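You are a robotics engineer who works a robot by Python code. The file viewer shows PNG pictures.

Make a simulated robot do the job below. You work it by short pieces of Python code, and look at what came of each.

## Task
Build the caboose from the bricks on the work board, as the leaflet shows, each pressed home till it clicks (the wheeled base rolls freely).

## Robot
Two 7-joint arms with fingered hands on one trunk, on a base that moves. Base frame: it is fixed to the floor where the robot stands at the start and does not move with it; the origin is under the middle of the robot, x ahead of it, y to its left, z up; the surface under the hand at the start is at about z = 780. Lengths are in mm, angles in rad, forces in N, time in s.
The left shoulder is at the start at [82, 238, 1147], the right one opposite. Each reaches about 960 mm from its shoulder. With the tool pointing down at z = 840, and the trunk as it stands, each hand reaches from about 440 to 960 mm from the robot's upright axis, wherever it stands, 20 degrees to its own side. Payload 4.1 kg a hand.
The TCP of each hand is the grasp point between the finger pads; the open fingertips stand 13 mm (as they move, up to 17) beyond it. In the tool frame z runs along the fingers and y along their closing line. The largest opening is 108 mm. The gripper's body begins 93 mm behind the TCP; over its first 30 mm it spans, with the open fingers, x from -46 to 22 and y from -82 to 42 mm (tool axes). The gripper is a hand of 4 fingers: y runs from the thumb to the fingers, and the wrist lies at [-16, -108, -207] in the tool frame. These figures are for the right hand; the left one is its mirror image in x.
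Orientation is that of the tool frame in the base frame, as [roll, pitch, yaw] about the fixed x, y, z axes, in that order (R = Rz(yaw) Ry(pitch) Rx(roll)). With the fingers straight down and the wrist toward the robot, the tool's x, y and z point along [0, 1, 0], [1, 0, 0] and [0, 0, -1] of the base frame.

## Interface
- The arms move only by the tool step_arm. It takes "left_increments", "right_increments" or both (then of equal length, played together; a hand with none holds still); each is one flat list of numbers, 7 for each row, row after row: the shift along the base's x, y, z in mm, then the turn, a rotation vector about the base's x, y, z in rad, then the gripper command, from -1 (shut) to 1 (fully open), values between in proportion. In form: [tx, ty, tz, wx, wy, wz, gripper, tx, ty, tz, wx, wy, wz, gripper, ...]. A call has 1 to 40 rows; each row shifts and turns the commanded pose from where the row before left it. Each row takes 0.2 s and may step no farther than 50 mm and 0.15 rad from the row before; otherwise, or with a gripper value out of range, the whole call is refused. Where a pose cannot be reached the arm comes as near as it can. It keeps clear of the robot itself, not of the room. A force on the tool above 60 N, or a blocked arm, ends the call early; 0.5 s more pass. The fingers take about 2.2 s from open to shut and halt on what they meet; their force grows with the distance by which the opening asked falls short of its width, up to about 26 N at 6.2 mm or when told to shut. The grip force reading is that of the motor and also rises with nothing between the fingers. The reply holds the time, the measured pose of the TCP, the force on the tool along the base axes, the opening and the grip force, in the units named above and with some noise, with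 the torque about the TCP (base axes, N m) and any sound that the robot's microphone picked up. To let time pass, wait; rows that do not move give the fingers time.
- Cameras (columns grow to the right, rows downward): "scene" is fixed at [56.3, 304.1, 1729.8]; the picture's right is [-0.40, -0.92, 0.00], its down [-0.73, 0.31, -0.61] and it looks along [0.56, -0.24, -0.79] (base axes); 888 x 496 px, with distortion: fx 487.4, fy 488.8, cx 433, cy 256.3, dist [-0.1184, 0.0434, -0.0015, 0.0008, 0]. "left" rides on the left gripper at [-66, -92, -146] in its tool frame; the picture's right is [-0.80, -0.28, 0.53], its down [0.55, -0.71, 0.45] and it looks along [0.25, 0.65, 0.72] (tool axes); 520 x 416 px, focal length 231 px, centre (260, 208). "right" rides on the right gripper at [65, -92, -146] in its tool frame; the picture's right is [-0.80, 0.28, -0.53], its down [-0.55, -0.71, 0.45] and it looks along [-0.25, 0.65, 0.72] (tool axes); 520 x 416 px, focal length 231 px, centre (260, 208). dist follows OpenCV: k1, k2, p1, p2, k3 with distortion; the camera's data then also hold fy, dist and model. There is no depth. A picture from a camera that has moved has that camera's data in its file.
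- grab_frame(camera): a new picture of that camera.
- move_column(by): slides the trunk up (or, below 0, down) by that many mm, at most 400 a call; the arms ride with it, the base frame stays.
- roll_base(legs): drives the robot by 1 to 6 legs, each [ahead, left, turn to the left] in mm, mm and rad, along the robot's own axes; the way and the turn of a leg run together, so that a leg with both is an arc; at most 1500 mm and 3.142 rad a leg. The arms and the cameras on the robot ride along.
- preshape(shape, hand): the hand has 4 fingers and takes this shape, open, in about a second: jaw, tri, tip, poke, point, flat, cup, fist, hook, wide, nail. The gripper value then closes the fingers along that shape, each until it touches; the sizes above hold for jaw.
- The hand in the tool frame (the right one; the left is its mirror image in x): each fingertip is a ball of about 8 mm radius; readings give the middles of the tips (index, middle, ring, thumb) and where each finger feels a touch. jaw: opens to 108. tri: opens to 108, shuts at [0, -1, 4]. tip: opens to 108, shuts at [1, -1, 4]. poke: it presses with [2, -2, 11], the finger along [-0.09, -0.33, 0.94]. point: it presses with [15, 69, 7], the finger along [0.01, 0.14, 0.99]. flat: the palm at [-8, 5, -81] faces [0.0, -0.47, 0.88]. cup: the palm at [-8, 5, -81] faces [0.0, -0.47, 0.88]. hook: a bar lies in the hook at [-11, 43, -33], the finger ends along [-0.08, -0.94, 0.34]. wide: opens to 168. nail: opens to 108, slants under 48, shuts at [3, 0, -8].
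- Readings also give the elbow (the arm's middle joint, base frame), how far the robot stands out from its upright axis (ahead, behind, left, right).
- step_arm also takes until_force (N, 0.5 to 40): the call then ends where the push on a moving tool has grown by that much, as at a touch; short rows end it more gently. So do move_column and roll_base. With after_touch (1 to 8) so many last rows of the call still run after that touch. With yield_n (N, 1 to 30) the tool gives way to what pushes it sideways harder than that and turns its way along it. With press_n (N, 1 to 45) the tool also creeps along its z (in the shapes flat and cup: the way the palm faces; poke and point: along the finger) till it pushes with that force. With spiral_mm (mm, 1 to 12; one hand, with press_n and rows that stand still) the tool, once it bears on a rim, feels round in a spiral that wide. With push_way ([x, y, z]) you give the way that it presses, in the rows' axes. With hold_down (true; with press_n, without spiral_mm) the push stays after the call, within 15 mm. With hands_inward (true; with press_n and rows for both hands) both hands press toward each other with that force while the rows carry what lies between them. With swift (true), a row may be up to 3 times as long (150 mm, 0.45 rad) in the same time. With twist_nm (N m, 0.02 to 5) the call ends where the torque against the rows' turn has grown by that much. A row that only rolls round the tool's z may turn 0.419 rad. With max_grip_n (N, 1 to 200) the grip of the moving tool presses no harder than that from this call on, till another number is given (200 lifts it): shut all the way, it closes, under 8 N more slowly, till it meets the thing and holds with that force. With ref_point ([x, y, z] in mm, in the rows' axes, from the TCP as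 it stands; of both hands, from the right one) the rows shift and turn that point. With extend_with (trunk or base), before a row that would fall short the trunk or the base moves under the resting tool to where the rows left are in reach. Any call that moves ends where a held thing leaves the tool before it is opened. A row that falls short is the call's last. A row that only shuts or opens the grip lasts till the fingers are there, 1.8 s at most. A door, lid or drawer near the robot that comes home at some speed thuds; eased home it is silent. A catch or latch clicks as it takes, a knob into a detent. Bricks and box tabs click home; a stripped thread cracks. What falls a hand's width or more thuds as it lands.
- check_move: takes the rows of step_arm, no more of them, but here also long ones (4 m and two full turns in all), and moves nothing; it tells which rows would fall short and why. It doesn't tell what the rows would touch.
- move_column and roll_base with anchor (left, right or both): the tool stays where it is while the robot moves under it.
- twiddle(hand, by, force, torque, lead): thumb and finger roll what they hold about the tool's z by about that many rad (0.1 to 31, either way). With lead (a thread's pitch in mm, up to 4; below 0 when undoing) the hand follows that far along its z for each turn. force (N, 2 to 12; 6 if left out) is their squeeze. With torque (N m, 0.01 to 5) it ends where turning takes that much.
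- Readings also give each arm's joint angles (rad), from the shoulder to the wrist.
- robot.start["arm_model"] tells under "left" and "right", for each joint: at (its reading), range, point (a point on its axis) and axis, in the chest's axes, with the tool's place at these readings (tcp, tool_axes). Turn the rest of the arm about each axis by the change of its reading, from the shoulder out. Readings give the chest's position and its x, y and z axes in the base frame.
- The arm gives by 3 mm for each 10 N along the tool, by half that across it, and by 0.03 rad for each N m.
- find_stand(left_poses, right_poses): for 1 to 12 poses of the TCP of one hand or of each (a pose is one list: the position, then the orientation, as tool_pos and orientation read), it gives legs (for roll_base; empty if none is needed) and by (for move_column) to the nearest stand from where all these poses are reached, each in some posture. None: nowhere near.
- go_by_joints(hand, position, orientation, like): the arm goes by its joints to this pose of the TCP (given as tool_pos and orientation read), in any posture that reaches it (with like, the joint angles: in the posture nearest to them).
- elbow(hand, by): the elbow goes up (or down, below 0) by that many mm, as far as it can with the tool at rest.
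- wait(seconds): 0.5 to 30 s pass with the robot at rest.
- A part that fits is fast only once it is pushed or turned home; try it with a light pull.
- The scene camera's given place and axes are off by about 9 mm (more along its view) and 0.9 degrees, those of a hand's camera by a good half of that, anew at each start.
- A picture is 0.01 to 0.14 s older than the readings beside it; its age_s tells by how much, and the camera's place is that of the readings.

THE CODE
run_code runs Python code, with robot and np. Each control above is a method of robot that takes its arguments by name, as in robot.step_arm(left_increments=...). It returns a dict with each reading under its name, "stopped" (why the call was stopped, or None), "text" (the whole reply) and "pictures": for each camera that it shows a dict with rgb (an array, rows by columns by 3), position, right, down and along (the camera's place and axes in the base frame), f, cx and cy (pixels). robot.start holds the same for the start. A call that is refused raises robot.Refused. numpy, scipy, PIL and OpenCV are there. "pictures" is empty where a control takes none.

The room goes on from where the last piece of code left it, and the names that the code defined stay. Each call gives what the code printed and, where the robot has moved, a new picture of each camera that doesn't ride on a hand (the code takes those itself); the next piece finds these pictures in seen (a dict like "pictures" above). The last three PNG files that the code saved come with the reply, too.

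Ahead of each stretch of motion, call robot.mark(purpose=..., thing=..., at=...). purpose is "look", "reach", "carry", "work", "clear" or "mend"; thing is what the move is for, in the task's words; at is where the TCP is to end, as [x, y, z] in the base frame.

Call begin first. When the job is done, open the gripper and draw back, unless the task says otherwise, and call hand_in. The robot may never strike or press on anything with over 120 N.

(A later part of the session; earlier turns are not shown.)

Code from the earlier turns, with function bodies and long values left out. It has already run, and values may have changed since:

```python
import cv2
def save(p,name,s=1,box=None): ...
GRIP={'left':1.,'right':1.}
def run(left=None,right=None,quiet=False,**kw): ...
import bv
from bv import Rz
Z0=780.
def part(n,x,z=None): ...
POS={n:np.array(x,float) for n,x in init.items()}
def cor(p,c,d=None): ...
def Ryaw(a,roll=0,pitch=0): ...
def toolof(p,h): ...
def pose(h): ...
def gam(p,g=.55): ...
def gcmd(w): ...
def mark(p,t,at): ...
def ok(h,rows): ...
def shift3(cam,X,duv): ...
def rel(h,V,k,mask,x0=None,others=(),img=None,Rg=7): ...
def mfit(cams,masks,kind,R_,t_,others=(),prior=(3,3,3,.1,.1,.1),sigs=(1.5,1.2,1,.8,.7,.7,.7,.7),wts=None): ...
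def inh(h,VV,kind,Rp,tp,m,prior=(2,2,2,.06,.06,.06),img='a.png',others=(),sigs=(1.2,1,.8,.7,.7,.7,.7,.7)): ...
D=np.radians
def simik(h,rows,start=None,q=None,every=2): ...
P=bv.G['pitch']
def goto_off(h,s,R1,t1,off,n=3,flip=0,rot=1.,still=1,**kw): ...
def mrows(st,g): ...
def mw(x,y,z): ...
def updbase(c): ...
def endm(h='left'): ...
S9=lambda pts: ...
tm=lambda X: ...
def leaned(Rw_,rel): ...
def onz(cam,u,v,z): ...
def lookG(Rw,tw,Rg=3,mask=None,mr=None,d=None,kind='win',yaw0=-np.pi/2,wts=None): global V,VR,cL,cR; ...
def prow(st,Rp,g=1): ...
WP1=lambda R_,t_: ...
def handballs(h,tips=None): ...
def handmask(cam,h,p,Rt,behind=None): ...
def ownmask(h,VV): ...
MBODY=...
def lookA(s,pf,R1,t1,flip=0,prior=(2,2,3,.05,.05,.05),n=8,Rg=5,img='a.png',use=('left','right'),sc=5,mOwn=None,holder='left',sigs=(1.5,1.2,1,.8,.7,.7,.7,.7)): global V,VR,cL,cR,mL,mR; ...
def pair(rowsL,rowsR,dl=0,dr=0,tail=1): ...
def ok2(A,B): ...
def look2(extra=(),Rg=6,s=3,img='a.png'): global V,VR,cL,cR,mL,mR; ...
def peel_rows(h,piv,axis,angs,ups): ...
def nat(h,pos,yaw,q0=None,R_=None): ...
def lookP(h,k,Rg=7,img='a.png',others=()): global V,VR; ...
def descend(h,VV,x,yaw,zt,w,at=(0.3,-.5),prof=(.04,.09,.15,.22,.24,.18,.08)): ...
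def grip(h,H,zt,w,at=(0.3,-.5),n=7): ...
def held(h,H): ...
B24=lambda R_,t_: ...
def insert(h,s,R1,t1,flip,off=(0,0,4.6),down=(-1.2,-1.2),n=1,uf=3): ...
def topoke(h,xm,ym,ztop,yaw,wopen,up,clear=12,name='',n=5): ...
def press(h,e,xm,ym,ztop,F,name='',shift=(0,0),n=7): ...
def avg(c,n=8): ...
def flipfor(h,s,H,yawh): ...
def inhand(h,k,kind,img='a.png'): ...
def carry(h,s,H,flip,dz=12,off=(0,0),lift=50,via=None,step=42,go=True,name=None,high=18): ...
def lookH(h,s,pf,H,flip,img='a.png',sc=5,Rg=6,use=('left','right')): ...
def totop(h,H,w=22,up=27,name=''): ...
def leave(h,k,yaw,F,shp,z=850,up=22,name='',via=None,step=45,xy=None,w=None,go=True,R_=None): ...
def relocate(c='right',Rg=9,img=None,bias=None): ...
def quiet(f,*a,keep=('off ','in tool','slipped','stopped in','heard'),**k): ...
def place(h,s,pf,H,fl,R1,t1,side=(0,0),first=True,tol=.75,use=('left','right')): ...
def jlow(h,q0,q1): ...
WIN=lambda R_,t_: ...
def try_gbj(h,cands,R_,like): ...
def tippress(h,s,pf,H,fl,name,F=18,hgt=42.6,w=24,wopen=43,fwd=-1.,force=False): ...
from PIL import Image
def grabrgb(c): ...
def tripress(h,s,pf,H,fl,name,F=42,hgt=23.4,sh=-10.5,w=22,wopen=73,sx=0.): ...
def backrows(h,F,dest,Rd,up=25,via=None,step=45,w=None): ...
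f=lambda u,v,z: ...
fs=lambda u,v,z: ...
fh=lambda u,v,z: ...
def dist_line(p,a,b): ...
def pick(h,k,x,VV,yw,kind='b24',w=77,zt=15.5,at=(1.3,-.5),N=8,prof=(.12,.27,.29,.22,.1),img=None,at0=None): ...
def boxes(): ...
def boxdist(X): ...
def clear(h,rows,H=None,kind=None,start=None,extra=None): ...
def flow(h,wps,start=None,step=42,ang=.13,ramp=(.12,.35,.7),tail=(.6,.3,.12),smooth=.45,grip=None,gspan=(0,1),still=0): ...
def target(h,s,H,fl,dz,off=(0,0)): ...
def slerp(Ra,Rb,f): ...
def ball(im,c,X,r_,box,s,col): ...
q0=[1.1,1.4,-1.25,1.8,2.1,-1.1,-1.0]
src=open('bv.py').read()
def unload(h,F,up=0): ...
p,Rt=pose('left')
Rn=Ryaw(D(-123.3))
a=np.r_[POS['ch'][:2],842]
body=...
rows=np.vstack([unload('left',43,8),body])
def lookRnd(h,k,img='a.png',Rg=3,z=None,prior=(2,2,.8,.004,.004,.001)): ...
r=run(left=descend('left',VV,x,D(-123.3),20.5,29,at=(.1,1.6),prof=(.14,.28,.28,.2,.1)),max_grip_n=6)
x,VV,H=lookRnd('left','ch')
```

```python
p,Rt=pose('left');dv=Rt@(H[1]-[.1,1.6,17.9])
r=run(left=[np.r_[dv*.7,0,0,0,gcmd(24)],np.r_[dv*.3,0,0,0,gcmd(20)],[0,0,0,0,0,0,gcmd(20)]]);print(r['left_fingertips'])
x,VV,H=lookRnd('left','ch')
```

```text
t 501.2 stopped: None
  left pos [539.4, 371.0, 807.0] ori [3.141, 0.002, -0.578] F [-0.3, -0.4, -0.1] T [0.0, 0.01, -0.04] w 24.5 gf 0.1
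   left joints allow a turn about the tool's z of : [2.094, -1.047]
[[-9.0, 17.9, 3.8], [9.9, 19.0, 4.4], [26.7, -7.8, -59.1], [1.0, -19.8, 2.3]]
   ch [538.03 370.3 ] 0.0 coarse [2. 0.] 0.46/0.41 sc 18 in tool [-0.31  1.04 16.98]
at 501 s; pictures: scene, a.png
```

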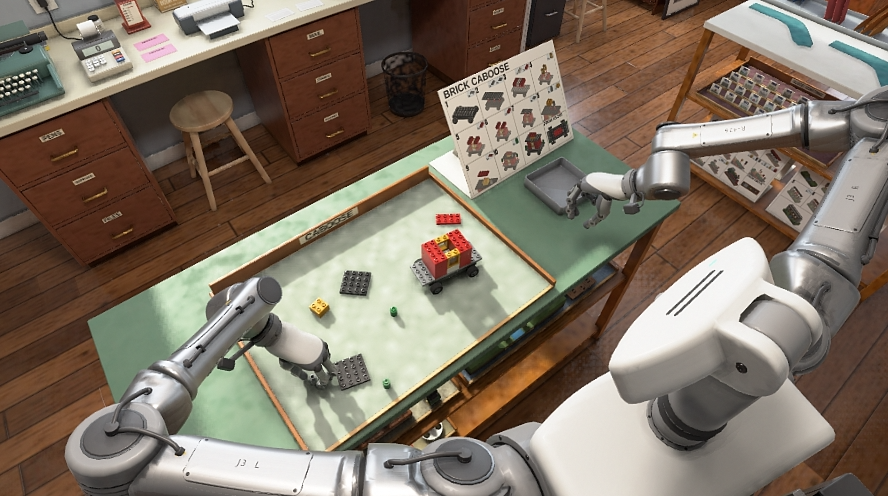

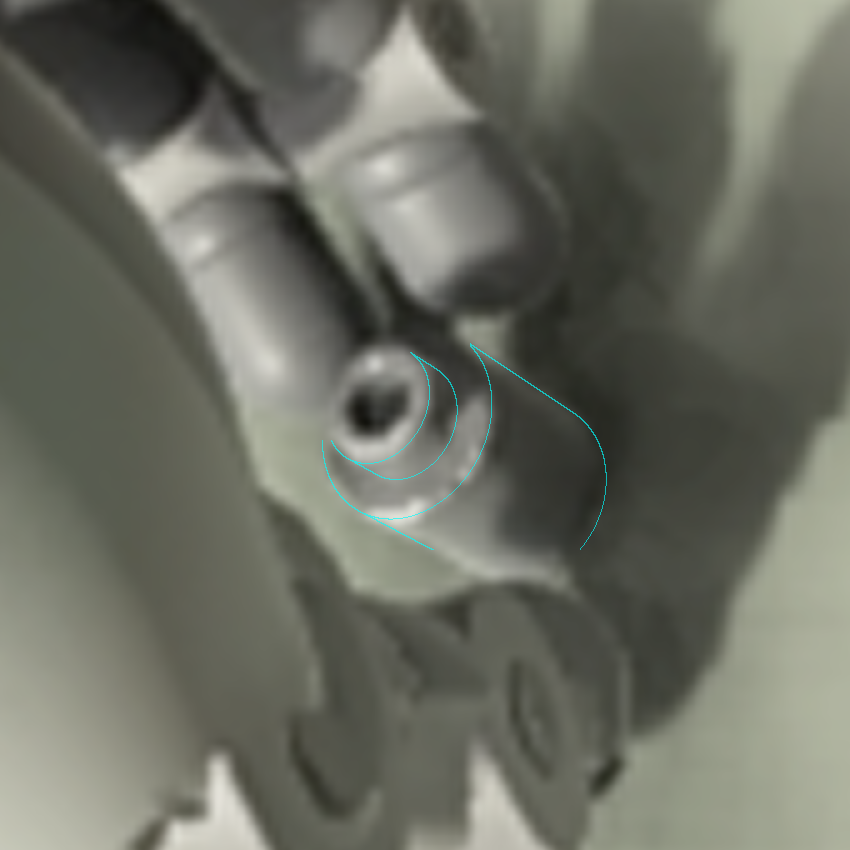

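```python
r=run(left=[[0,0,.3,0,0,0,-1],[0,0,0,0,0,0,-1]],max_grip_n=7);print(r['left_fingertips'])
VV=avg('left',16);m=ownmask('left',VV);Rh,th=held('left',H)
Hc,R1,t1=inh('left',VV,'rnd',Rh,np.r_[x[:2],Z0],m,prior=(2,2,.7,.05,.05,.0001),img=None)
c=cor(VV,'left');u=bv.proj(c,t1+[0,0,10])[0].astype(int);roi=(u[0]-40,u[1]-40,u[0]+35,u[1]+35)
save(bv.tile([bv.overlay(gam(c,.7),[('rnd',R1,t1)],roi=roi,s=9),bv.overlay(gam(c,.7),[],roi=roi,s=9) if False else np.array(Image.fromarray(gam(c,.7)['rgb']).crop(roi).resize((675,675),Image.LANCZOS))]),'a.png')
```

```text
t 502.5 stopped: None
  left pos [539.5, 371.1, 807.3] ori [3.141, 0.002, -0.578] F [-0.6, 0.5, 0.5] T [-0.01, 0.0, -0.01] w 7.8 gf 5.0
   left_touch : [[-5.9, 5.7, 3.9], [5.0, 5.4, 4.4], None, [0.0, -8.2, 3.7]]
   left joints allow a turn about the tool's z of : [2.094, -1.047]
[[-9.4, 10.3, 5.0], [9.6, 9.5, 4.2], [27.1, -7.8, -61.0], [-0.2, -14.3, 3.4]]
  mfit d [ 0.9  -0.19 -0.15  0.55 -0.29  0.  ] sd [0.3  0.61 0.6  1.32 1.15 0.01] sc [7] last 0.11
  world [538.93 370.1  788.82] [ 0.55 -0.3  -0.  ] in tool [ 0.36  0.83 17.33] tilt about tool x,y [ 0.61 -0.04]
at 502 s; pictures: scene, a.png
```

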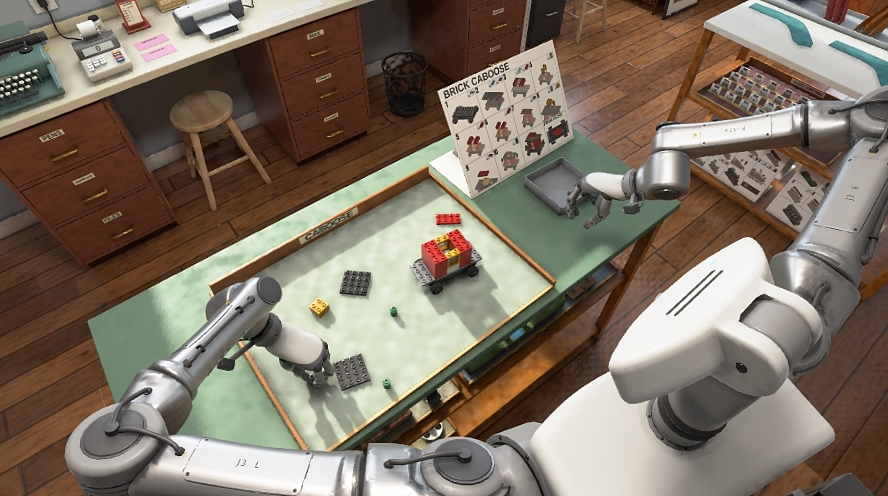

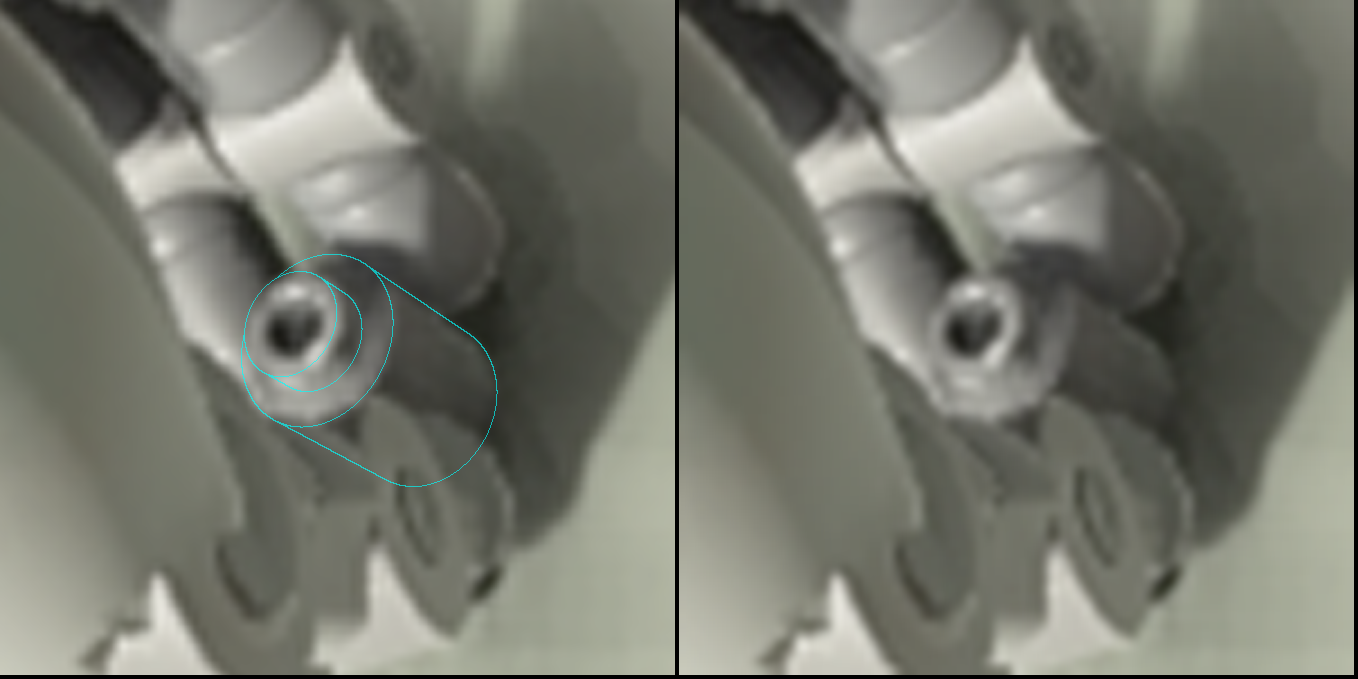

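```python
g=gcmd(17)
r=run(left=[[0,0,0,0,0,0,g],[0,0,1.8,0,0,0,g],[0,0,1.2,0,0,0,g],[0,0,0,0,0,0,-1],[0,0,0,0,0,0,-1]],max_grip_n=7);print(r['left_fingertips'])
def seeRnd(h,R1,t1,prior=(2,2,.7,.05,.05,.0001),img='a.png',others=(),n=16):
    VV=avg(h,n);c=cor(VV,h);m=RM.get(h)
    if m is None: m=ownmask(h,VV)
    Hc,R1,t1=inh(h,VV,'rnd',R1,t1,m,prior=prior,img=None,others=others)
    u=bv.proj(c,t1+[0,0,10])[0].astype(int);roi=(u[0]-40,u[1]-40,u[0]+35,u[1]+35);print('  roi',roi)
    if img: save(bv.tile([bv.overlay(gam(c,.7),[('rnd',R1,t1)],roi=roi,s=9,mask=m),np.array(Image.fromarray(gam(c,.7)['rgb']).crop(roi).resize((675,675),Image.LANCZOS))]),img)
    return Hc,R1,t1,VV
RM={}
H,R1,t1,VV=seeRnd('left',np.eye(3),np.r_[t1[:2],Z0])
```

```text
t 505.6 stopped: None
  left pos [539.5, 370.3, 811.4] ori [3.141, 0.002, -0.578] F [0.0, -0.8, -0.6] T [0.0, -0.01, 0.0] w 4.2 gf 6.8
   left_mean force : [-0.17, -0.37, 0.55]
   left_touch : [[-5.5, 4.5, 4.9], [6.5, 7.4, 3.4], None, [0.3, -7.0, 2.9]]
   right_mean force : [-0.03, 0.26, 0.15]
   left joints allow a turn about the tool's z of : [2.094, -1.047]
[[-9.7, 9.1, 4.3], [10.3, 11.2, 5.0], [27.2, -7.4, -66.8], [-0.1, -13.1, 2.2]]
  mfit d [-0.46 -1.02  0.22  1.79  1.08 -0.  ] sd [0.47 0.86 0.65 1.91 1.21 0.01] sc [7] last 0.52
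  world [538.48 369.08 789.2 ] [1.79 1.08 0.02] in tool [ 0.31  0.8  20.68] tilt about tool x,y [ 0.94 -1.91]
  roi (np.int64(228), np.int64(217), np.int64(303), np.int64(292))
at 506 s; pictures: scene, a.png
```

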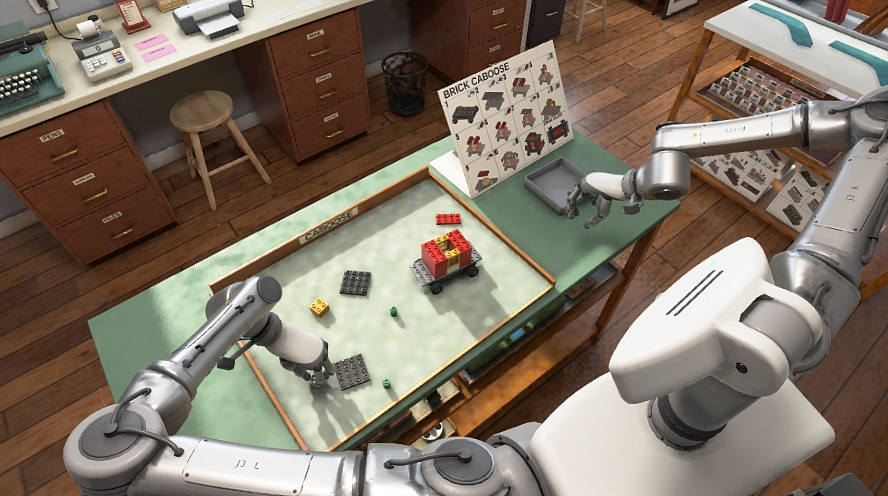

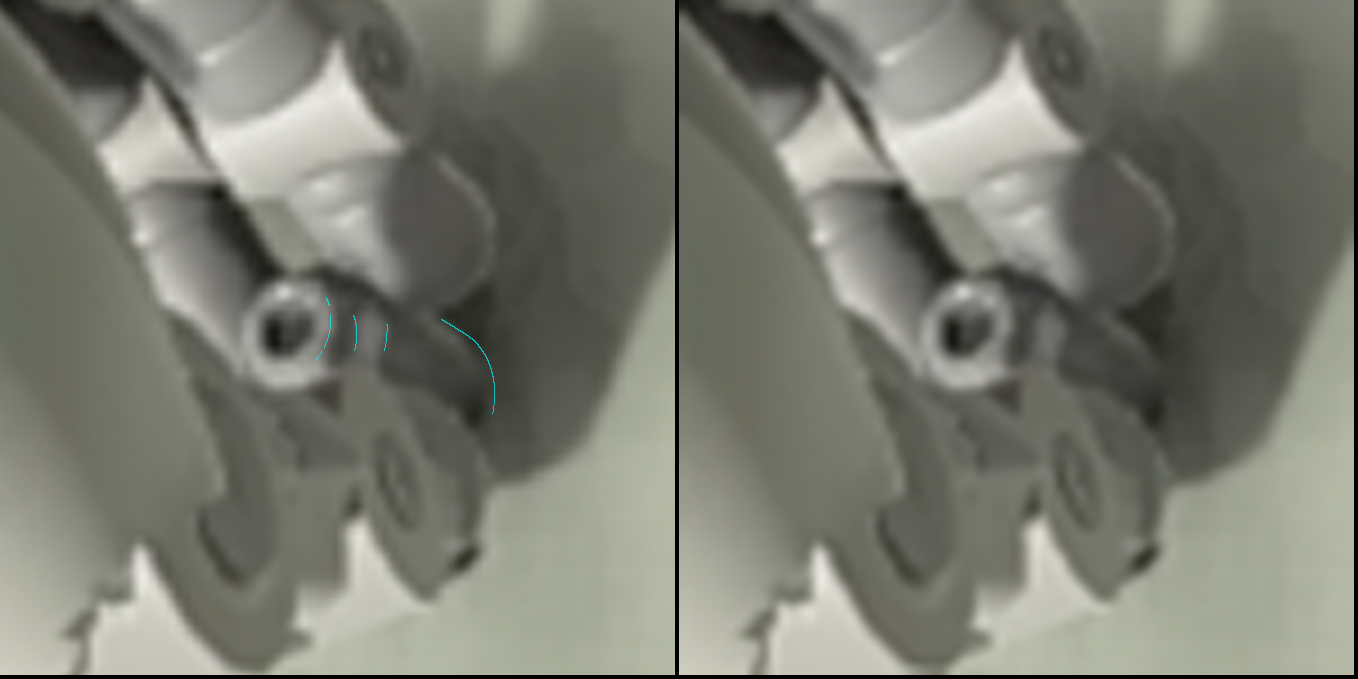

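```python
def polymask(pts,roi,s,shape=(416,520)):
    m=np.ones(shape,np.uint8);q=(np.array(pts,float)+.5)/s-.5+np.array(roi[:2]);cv2.fillPoly(m,[np.round(q*8).astype(np.int32)],0,shift=3);return m
RM['left']=polymask([(238,335),(243,290),(283,268),(330,262),(378,278),(412,305),(445,312),(500,300),(525,340),(525,420),(487,425),(460,403),(420,392),(385,372),(365,343),(345,360),(335,388),(290,400),(250,380)],(228,217),9)
H,R1,t1,VV=seeRnd('left',np.eye(3),np.r_[t1[:2],Z0],prior=(2,2,.5,.03,.03,.0001))
Rp,tp=Rz(POS['k2'][2]),np.r_[POS['k2'][:2],Z0];dS=np.array([-P/2,P/2,6.4])
p,Rt=pose('left');tgt=tp+Rp@dS+[0,0,9]-Rt@H[1]
rows=flow('left',[(p+[0,-2,18],Rt),(tgt+[0,8,4],Rt),(tgt,Rt)],step=22,ramp=(.2,.55),tail=(.55,.25,.1),smooth=.3,still=1);print(rows[:,:3].round(1).tolist())
```

```text
mfit d [ 0.27 -0.67 -0.01  0.29  0.74  0.  ] sd [0.38 0.42 0.4  1.   0.95 0.01] sc [18] last 0.48
  world [538.75 368.41 788.96] [0.29 0.74 0.  ] in tool [ 0.9   1.22 20.91] tilt about tool x,y [-0.13 -0.8 ]
  roi (np.int64(228), np.int64(217), np.int64(303), np.int64(292))
[[-0.0, -0.4, 3.6], [-0.0, -2.0, 9.1], [-0.6, -13.8, 5.5], [-0.9, -18.4, 0.5], [-0.9, -18.4, 0.3], [-0.3, -9.8, -1.5], [-0.1, -4.3, -1.5], [-0.0, -1.7, -0.7], [0.0, 0.0, 0.0]]
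at 506 s; pictures: a.png
```

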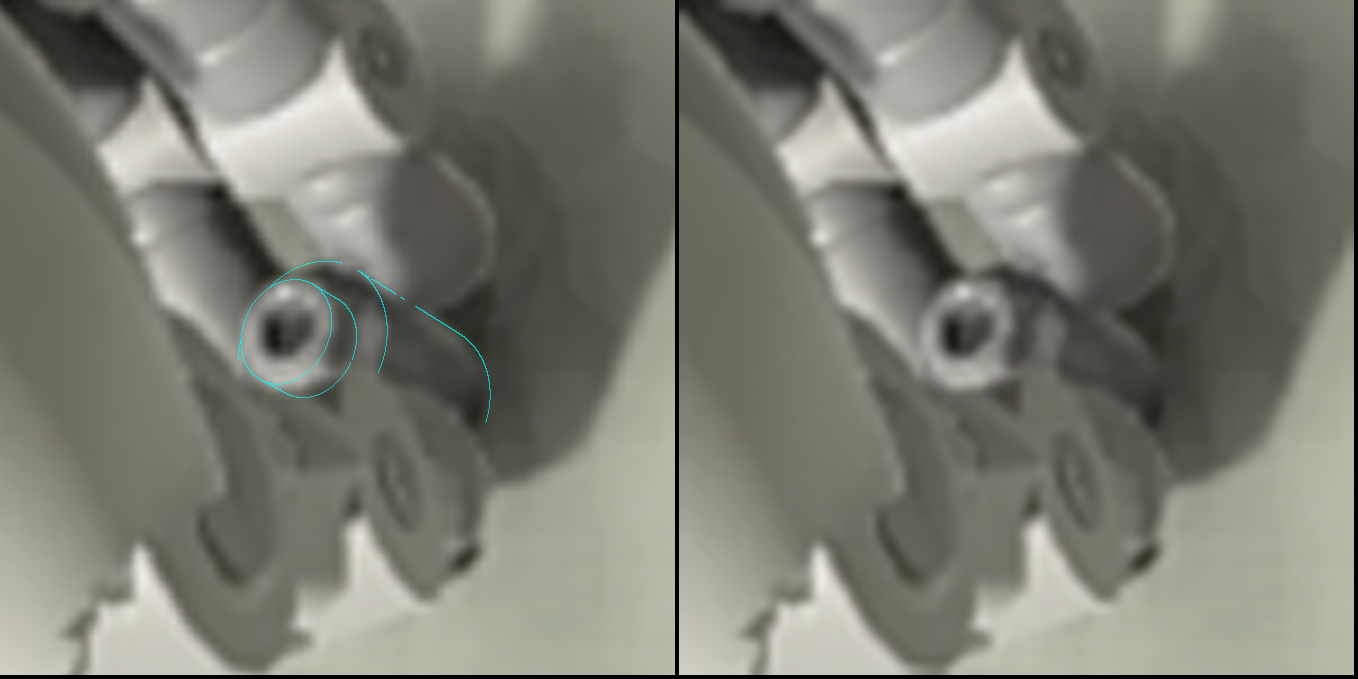

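```python
mark('carry','grey round brick (chimney), as a handle for the roof plate',tgt-[0,0,9])
r=run(left=rows);print(r['left_fingertips']);assert not r['stopped']
H2,R1,t1,VV=seeRnd('left',*held('left',H),prior=(2,2,.5,.03,.03,.0001))
save(gam(VV,.55),'l.png',6,(200,170,380,350))
```

```text
t 507.9 stopped: None
  left pos [535.9, 301.3, 826.6] ori [3.141, 0.002, -0.578] F [-0.3, 0.3, 0.8] T [-0.02, -0.02, -0.03] w 4.7 gf 7.3
   left_touch : [[-5.9, 5.1, 5.1], [6.0, 6.9, 3.7], None, [-0.1, -7.0, 2.9]]
   left joints allow a turn about the tool's z of : [2.443, -0.873]
[[-9.7, 9.1, 4.3], [10.3, 11.2, 5.0], [26.5, -5.0, -71.7], [-0.1, -13.1, 2.2]]
  mfit d [ 0.11 -0.11  0.04 -0.05 -0.36  0.  ] sd [0.28 0.38 0.4  0.87 0.72 0.01] sc [17] last 0.35
  world [536.56 300.06 804.28] [ 0.3   0.39 -0.08] in tool [ 1.05  1.25 20.88] tilt about tool x,y [ 0.02 -0.47]
  roi (np.int64(227), np.int64(218), np.int64(302), np.int64(293))
at 508 s; pictures: scene, a.png, l.png
```

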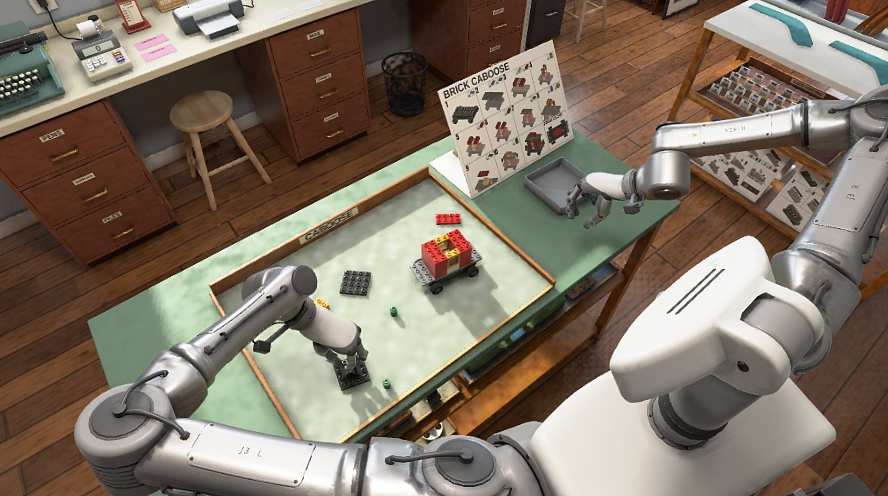

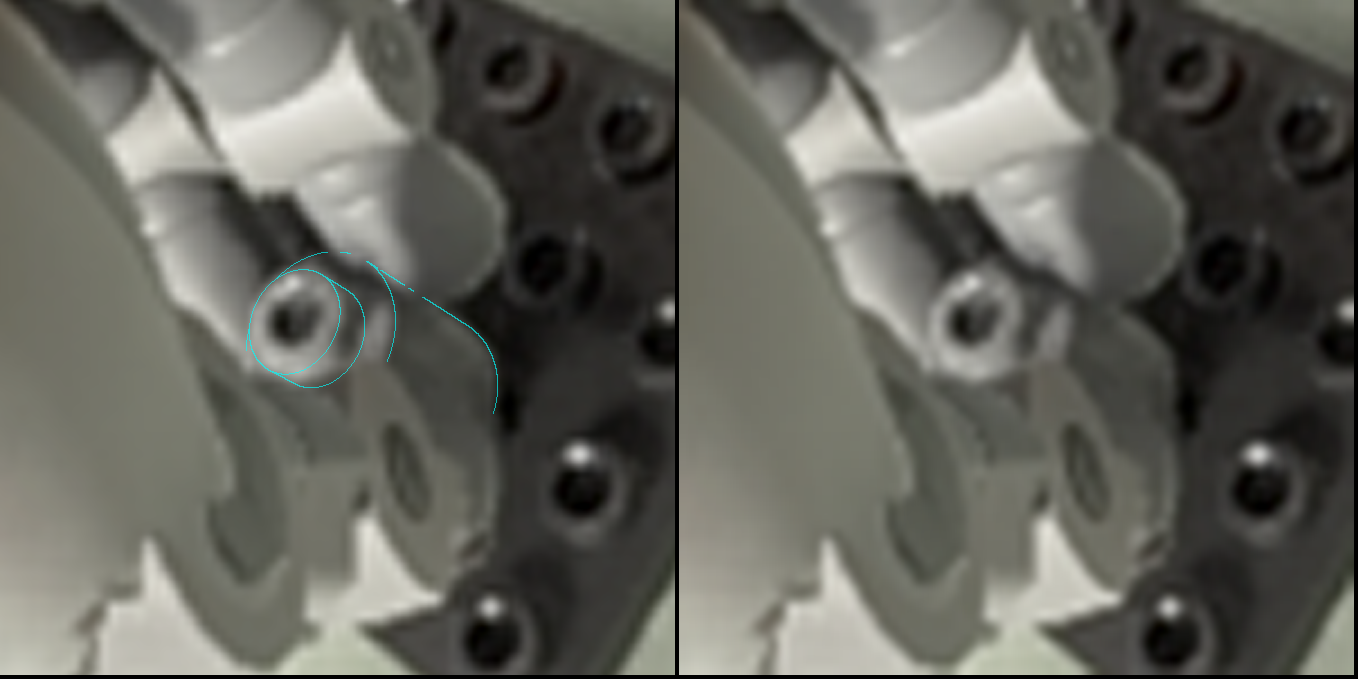

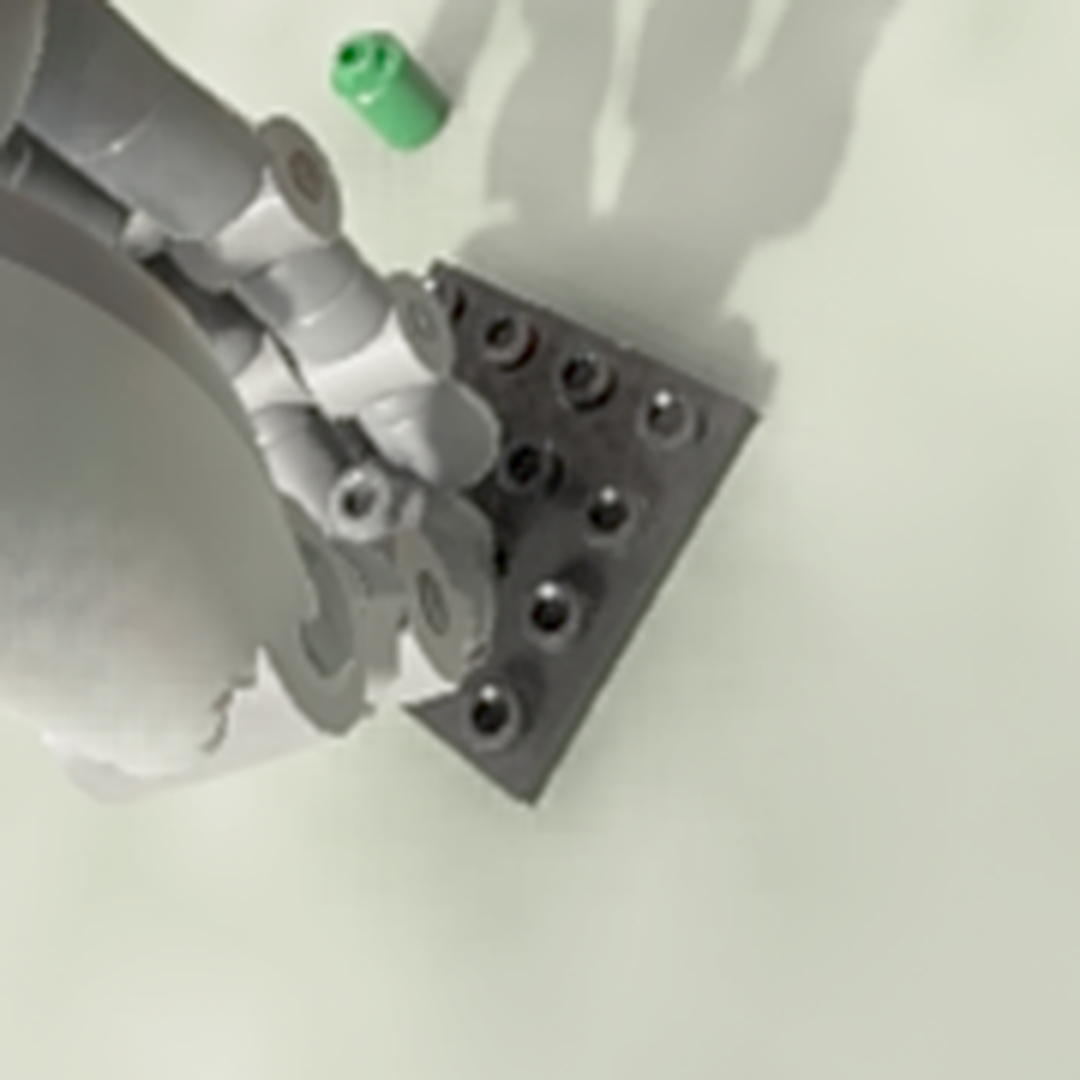

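```python
mN=1-polymask([(0,0),(100,0),(255,125),(280,110),(335,165),(345,235),(390,270),(425,275),(455,330),(455,378),(498,420),(497,460),(465,490),(500,530),(498,620),(488,665),(460,697),(405,712),(370,715),(335,740),(120,810),(40,740),(0,720)],(200,170),6)
mN=cv2.dilate(mN,np.ones((3,3),np.uint8))|MBODY['left'].astype(np.uint8)
def seePlate(h,k,kind,Rp,tp,R1,t1,dS,VV=None,img='b.png',mask=None):
    VV=avg(h,16) if VV is None else VV;c=cor(VV,h);m=mN if mask is None else mask
    d,s1,s2=bv.coarse(c,[(kind,Rp,tp)],[],m,4);tp=tp.copy();tp[:2]+=shift3(c,tp+[0,0,6],d)[:2]
    Rp,tp=quiet(mfit,[c],[m],kind,Rp,tp,prior=(3,3,.01,.0003,.0003,.05),sigs=(1.2,1,.8,.7,.7,.7),keep=())
    R2,t2=quiet(mfit,[c],[m],kind,Rp,tp,prior=(3,3,3,.0003,.0003,.05),sigs=(.8,.7,.7,.7,.7,.7),keep=())
    p,Rt=toolof(VV,h);e=t1-(tp+Rp@dS);print('  plate',tp.round(2),np.degrees(np.arctan2(Rp[1,0],Rp[0,0])).round(2),'free z',(t2-tp).round(2),' handle-stud world',e.round(2),'tool',(e@Rt).round(2))
    if img: save(bv.overlay(gam(c,.55),[(kind,Rp,tp)],roi=bv.roi_of(c,[(kind,Rp,tp)],6),s=8,mask=m),img)
    POS[k]=np.r_[tp[:2],np.arctan2(Rp[1,0],Rp[0,0])];return Rp,tp,e
Rp,tp,e=seePlate('left','k2','p44',Rp,tp,R1,t1,dS,VV=VV)
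```

```text
plate [527.71 292.68 788.97] -91.13 free z [-0.07 -0.58 -1.18]  handle-stud world [ 0.74 -0.42  8.91] tool [ 0.84 -0.05 -8.91]
at 508 s; pictures: b.png
```

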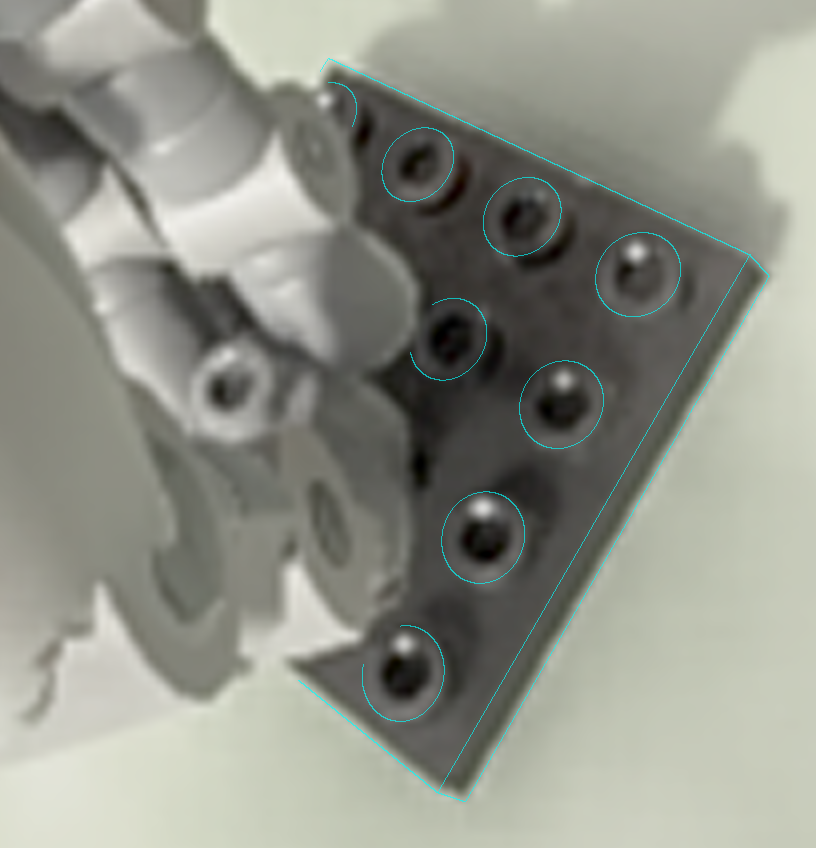

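```python
H=H2
r=run(left=[[-e[0],-e[1],-2.2,0,0,0,-1],[0,0,-1.4,0,0,0,-1],[0,0,0,0,0,0,-1]]);
H2,R1,t1,VV=seeRnd('left',*held('left',H),prior=(1,1,.3,.02,.02,.0001),img=None)
Rp,tp,e=seePlate('left','k2','p44',Rp,tp,R1,t1,dS,VV=VV)
```

```text
t 509.0 stopped: None
  left pos [535.4, 302.3, 823.3] ori [3.141, 0.002, -0.578] F [-0.1, -0.1, 0.5] T [0.0, 0.01, -0.03] w 4.8 gf 7.4
   left_touch : [[-5.5, 5.2, 5.1], [5.6, 8.1, 3.9], None, [-0.2, -7.1, 2.4]]
   left joints allow a turn about the tool's z of : [2.443, -0.873]
  mfit d [-0.03 -0.06 -0.04 -0.    0.22  0.  ] sd [0.28 0.34 0.26 0.77 0.7  0.01] sc [18] last 0.08
  world [534.18 299.84 802.35] [0.34 0.59 0.01] in tool [ 1.05  1.32 20.91] tilt about tool x,y [-0.1  -0.66]
  roi (np.int64(227), np.int64(217), np.int64(302), np.int64(292))
  plate [525.65 291.38 788.97] -91.06 free z [-0.   -0.05 -0.09]  handle-stud world [0.42 0.66 6.98] tool [-0.01 -0.79 -6.98]
at 509 s; pictures: scene, b.png
```

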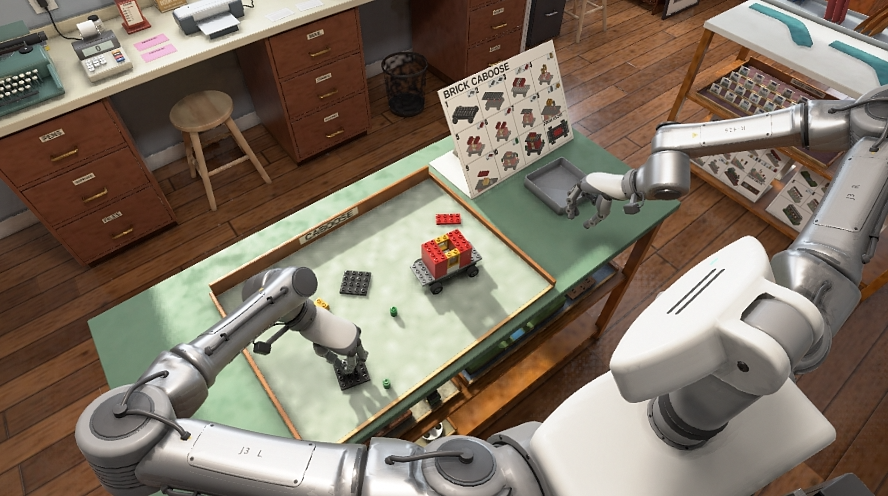

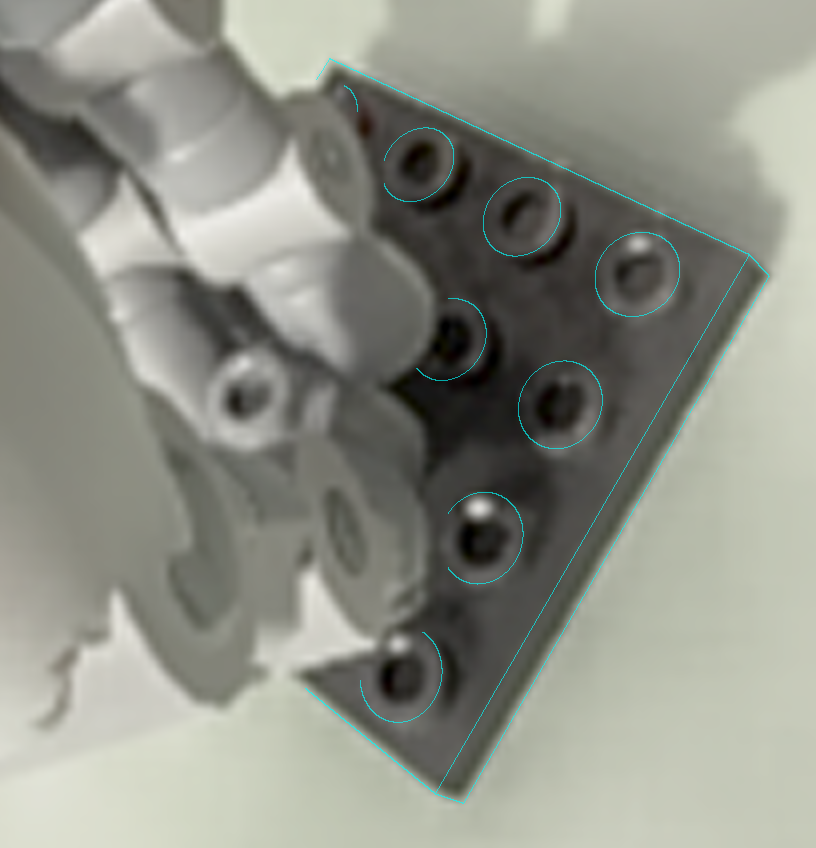

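```python
H=H2;p,Rt=pose('left');dv=Rt@[-.3,.3,0]
mark('work','grey round brick (chimney), as a handle for the roof plate',p-[0,0,6])
r=run(left=[[dv[0],dv[1],-1.0,0,0,0,-1],[0,0,-.9,0,0,0,-1],[0,0,-.9,0,0,0,-1],[0,0,-.9,0,0,0,-1],[0,0,-.8,0,0,0,-1]],until_force=2);print(r['left_fingertips'])
def seeBoth(k,kind,Rp,tp,H,dS,img='b.png',h='left',mask=None):
    VV=avg(h,20);c=cor(VV,h);p,Rt=toolof(VV,h);m=mN if mask is None else mask
    R1,t1=quiet(mfit,[c],[RM[h]],'rnd',Rt@H[0],p+Rt@H[1],prior=(1,1,.3,.02,.02,.0001),sigs=(1,.8,.7,.7,.7,.7),keep=())
    d,s1,s2=bv.coarse(c,[(kind,Rp,tp)],[],m,4);tp=tp.copy();tp[:2]+=shift3(c,tp+[0,0,6],d)[:2]
    Rp,tp=quiet(mfit,[c],[m],kind,Rp,tp,prior=(3,3,3,.004,.004,.05),sigs=(1.2,1,.8,.7,.7,.7,.7,.7,.7,.7),keep=())
    e=(t1-(tp+Rp@dS))@Rt;ray=(t1+[0,0,10]-c['position'])@Rt;ray/=ray[2]
    print('  handle in tool',((t1-p)@Rt).round(2),'tilt',np.degrees(np.cross([0,0,-1],Rt.T@R1[:,2])[:2]).round(1),'| stud in tool',((tp+Rp@dS-p)@Rt).round(2),'plate yaw %.1f'%np.degrees(np.arctan2(Rp[1,0],Rp[0,0])))
    print('  handle-stud (tool)',e.round(2),' if at height 4.2:',(e+ray*(-4.2-e[2]))[:2].round(2),' 3.2:',(e+ray*(-3.2-e[2]))[:2].round(2),' 0:',(e+ray*(-e[2]))[:2].round(2))
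    if img: save(bv.overlay(gam(c,.55),[(kind,Rp,tp),('rnd',R1,t1)],roi=bv.roi_of(c,[(kind,Rp,tp)],6),s=8,mask=m&RM[h]),img)
    return Rp,tp,(Rt.T@R1,(t1-p)@Rt),e,ray
Rp,tp,H2,e,ray=seeBoth('k2','p44',Rp,tp,H,dS)
```

```text
t 510.2 stopped: stopped in row 4 (left hand): the force on the tool changed by as much as was asked; the commanded pose now lies on the row's line, as far along as the tool got
  left pos [536.3, 303.3, 822.1] ori [3.141, 0.002, -0.578] F [0.1, 0.3, 0.2] T [-0.02, 0.0, -0.03] w 4.0 gf 6.4
   left_touch : [[-6.1, 5.5, 5.5], [5.4, 5.6, 4.1], None, [0.4, -7.3, 3.8]]
   left joints allow a turn about the tool's z of : [2.443, -0.873]
   stopped in row 4 (left hand) : the force on the tool changed by as much as was asked; the commanded pose now lies on the row's line, as far along as the tool got
[[-10.0, 8.4, 5.0], [10.3, 11.2, 5.0], [26.5, -5.0, -71.7], [-0.1, -13.1, 2.2]]
  handle in tool [ 1.02  1.09 20.89] tilt [-0.4 -0.5] | stud in tool [ 1.41  2.45 26.93] plate yaw -91.1
  handle-stud (tool) [-0.39 -1.36 -6.04]  if at height 4.2: [ 0.35 -0.31]  3.2: [0.75 0.27]  0: [2.03 2.1 ]
at 510 s; pictures: scene, b.png
```

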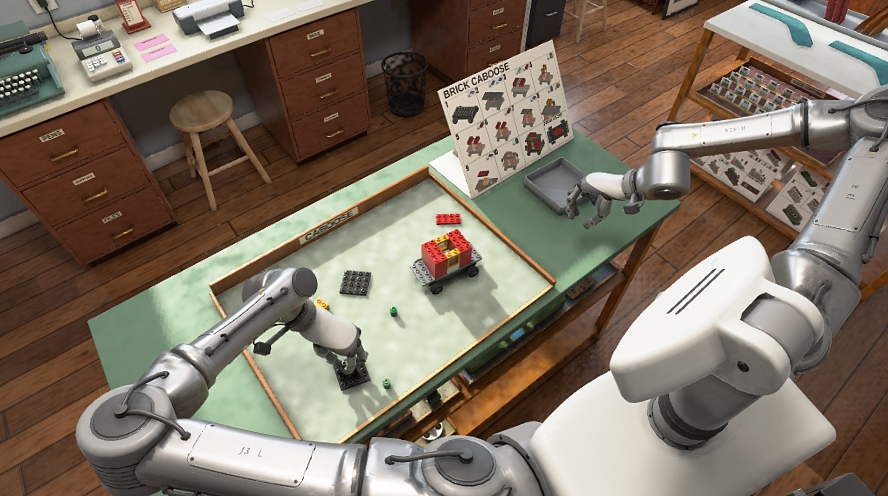

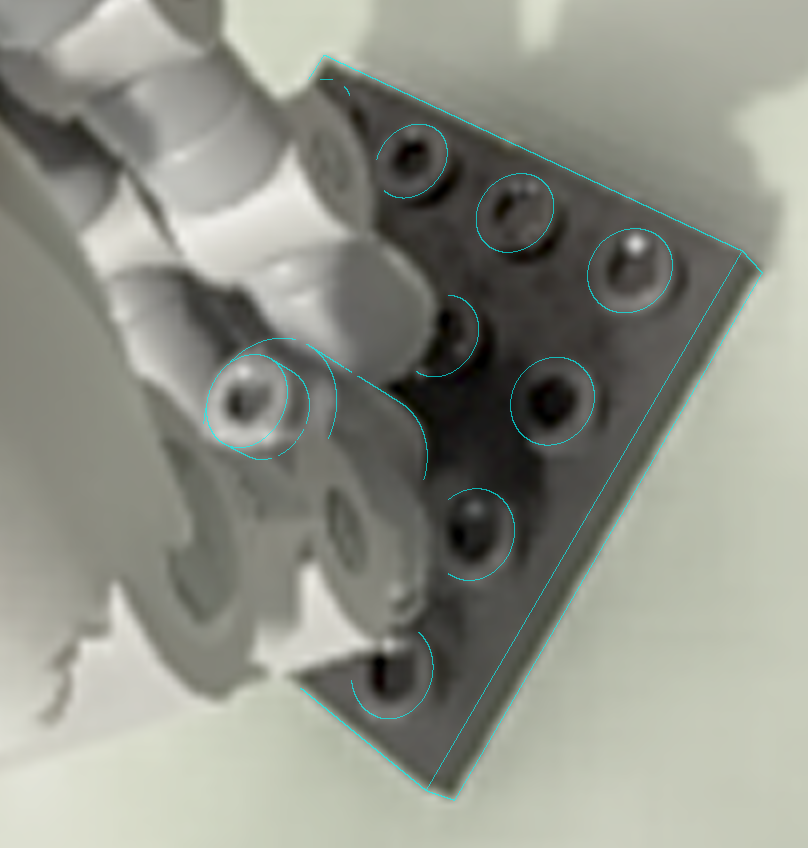

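```python
p,Rt=pose('left');dv=Rt@[-.3,.2,0]
r=run(left=[[dv[0],dv[1],0,0,0,0,-1]]+[[0,0,0,0,0,0,-1]]*5,press_n=5,push_way=[0,0,-1]);print(r['left_fingertips'])
Rp,tp,H2,e,ray=seeBoth('k2','p44',Rp,tp,H,dS)
```

```text
t 511.9 stopped: None
  left pos [535.8, 302.5, 822.0] ori [-3.141, 0.0, -0.578] F [0.9, 0.4, 3.9] T [0.03, 0.04, -0.03] w 4.8 gf 7.2
   left_mean force : [0.35, 0.47, 3.61]
   left_touch : [[-6.0, 4.5, 4.4], [6.3, 5.7, 3.7], None, [-0.4, -8.3, 3.1]]
   right_mean force : [0.06, 0.16, 0.11]
   left joints allow a turn about the tool's z of : [2.443, -0.873]
[[-10.0, 8.4, 5.0], [10.1, 9.6, 4.0], [26.5, -5.0, -71.7], [-1.2, -13.8, 4.5]]
  handle in tool [ 1.19  0.75 20.94] tilt [-1.3 -1.8] | stud in tool [ 1.05  2.05 25.53] plate yaw -91.1
  handle-stud (tool) [ 0.15 -1.3  -4.59]  if at height 4.2: [ 0.3  -1.07]  3.2: [ 0.71 -0.5 ]  0: [1.99 1.33]
at 512 s; pictures: scene, b.png
```

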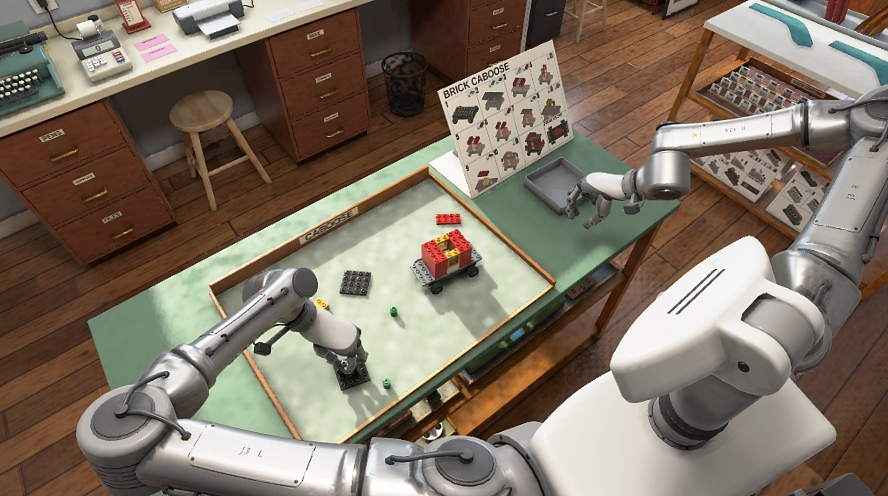

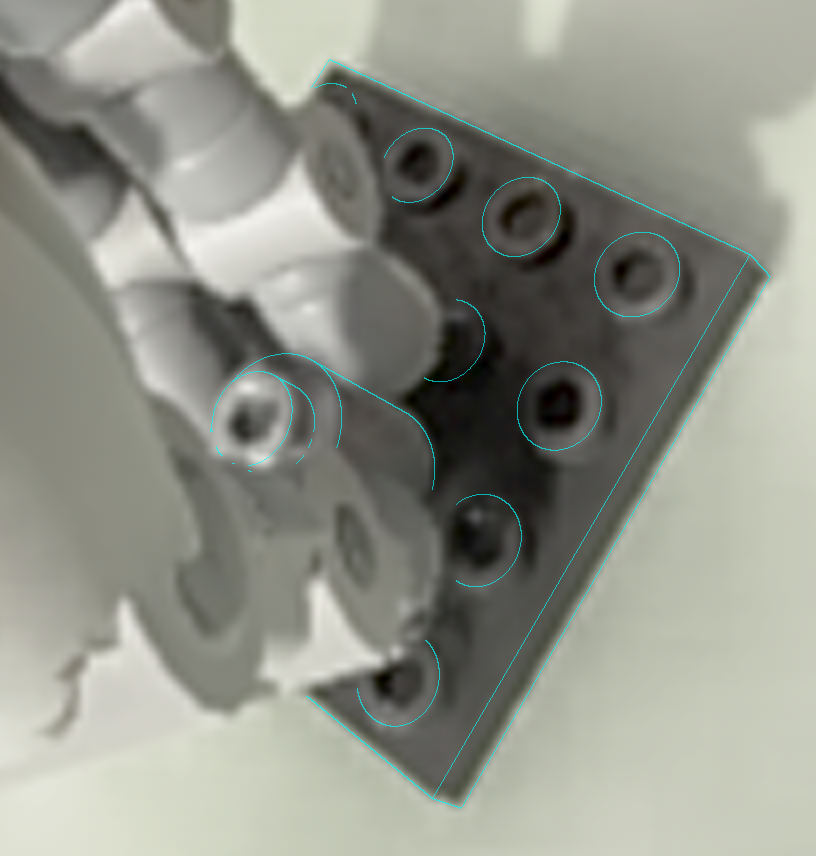

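```python
r=run(left=[[0,0,0,0,0,0,-1]]*6,press_n=8.5,push_way=[0,0,-1]);print(r['left_fingertips'])
Rp,tp,H2,e,ray=seeBoth('k2','p44',Rp,tp,H,dS)
```

```text
t 513.6 stopped: None
  left pos [535.7, 301.6, 816.6] ori [-3.141, 0.0, -0.578] F [-0.4, -0.3, 3.9] T [-0.02, 0.03, 0.0] w 4.8 gf 6.7
   left_mean force : [0.44, 0.44, 4.17]
   left_touch : [[-5.2, 4.2, 4.9], [5.7, 5.8, 4.0], None, [0.6, -8.3, 3.2]]
   right_mean force : [0.07, 0.12, 0.05]
   left joints allow a turn about the tool's z of : [2.443, -0.873]
[[-10.0, 7.7, 3.5], [9.4, 9.8, 4.3], [26.5, -5.0, -71.7], [0.1, -12.6, 3.0]]
  handle in tool [ 2.25  1.12 20.79] tilt [-0.6 -1.2] | stud in tool [ 1.48  1.45 21.31] plate yaw -91.2
  handle-stud (tool) [ 0.76 -0.32 -0.53]  if at height 4.2: [-0.74 -2.43]  3.2: [-0.33 -1.86]  0: [ 0.98 -0.02]
at 514 s; pictures: scene, b.png
```

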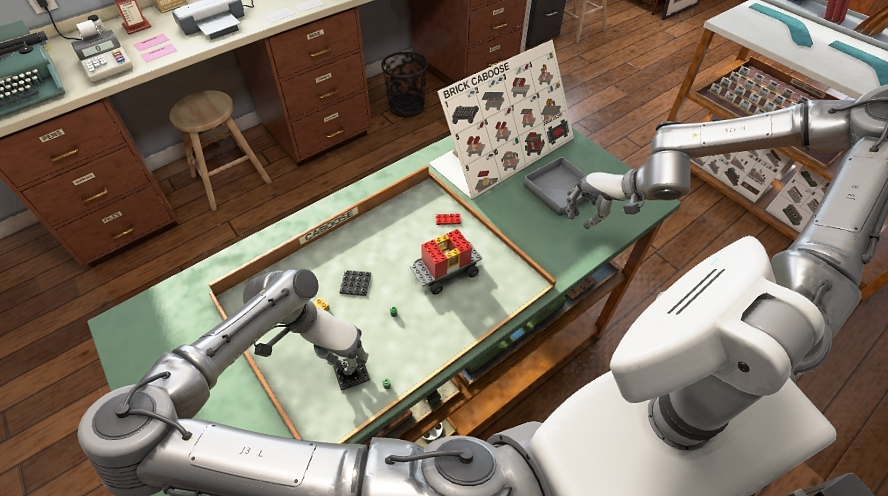

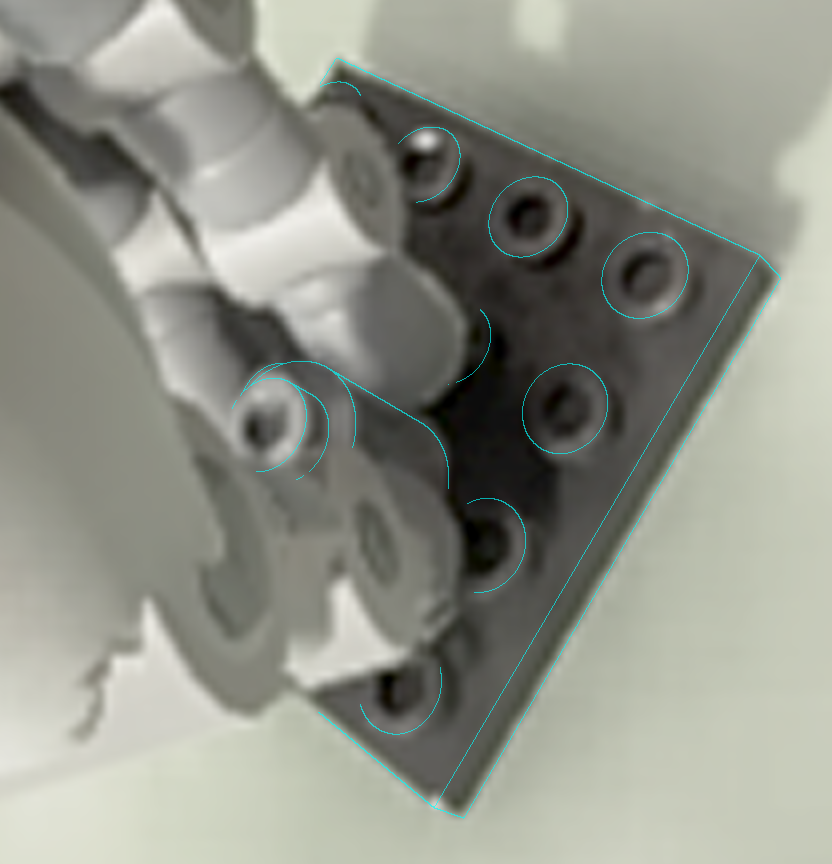

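```python
def onstud(h,Rp,tp,dS,z0=1.5,VV=None,img='a.png'):
    VV=avg(h,20) if VV is None else VV;c=cor(VV,h);p,Rt=toolof(VV,h)
    R1,t1=quiet(mfit,[c],[RM[h]],'rnd',Rp,tp+Rp@dS+[0,0,z0],prior=(.15,.15,4,.004,.004,.0001),sigs=(1.5,1.2,1,.8,.7,.7,.7,.7),keep=('mfit',))
    print('  above seat',((t1-tp)@Rp-dS).round(2),'in tool',((t1-p)@Rt).round(2))
    u=bv.proj(c,t1+[0,0,10])[0].astype(int);roi=(u[0]-40,u[1]-40,u[0]+35,u[1]+35)
    if img: save(bv.tile([bv.overlay(gam(c,.6),[('rnd',R1,t1)],roi=roi,s=9),np.array(Image.fromarray(gam(c,.6)['rgb']).crop(roi).resize((675,675),Image.LANCZOS))]),img)
    return R1,t1
R1,t1=onstud('left',Rp,tp,dS)
```

```text
mfit d [ 0.16 -0.02 -0.23  0.02  0.14 -0.  ] sd [0.12 0.15 0.39 0.23 0.22 0.01] sc [24] last 0.16
  above seat [0.01 0.17 1.27] in tool [ 1.63  1.37 20.04]
at 514 s; pictures: a.png
```

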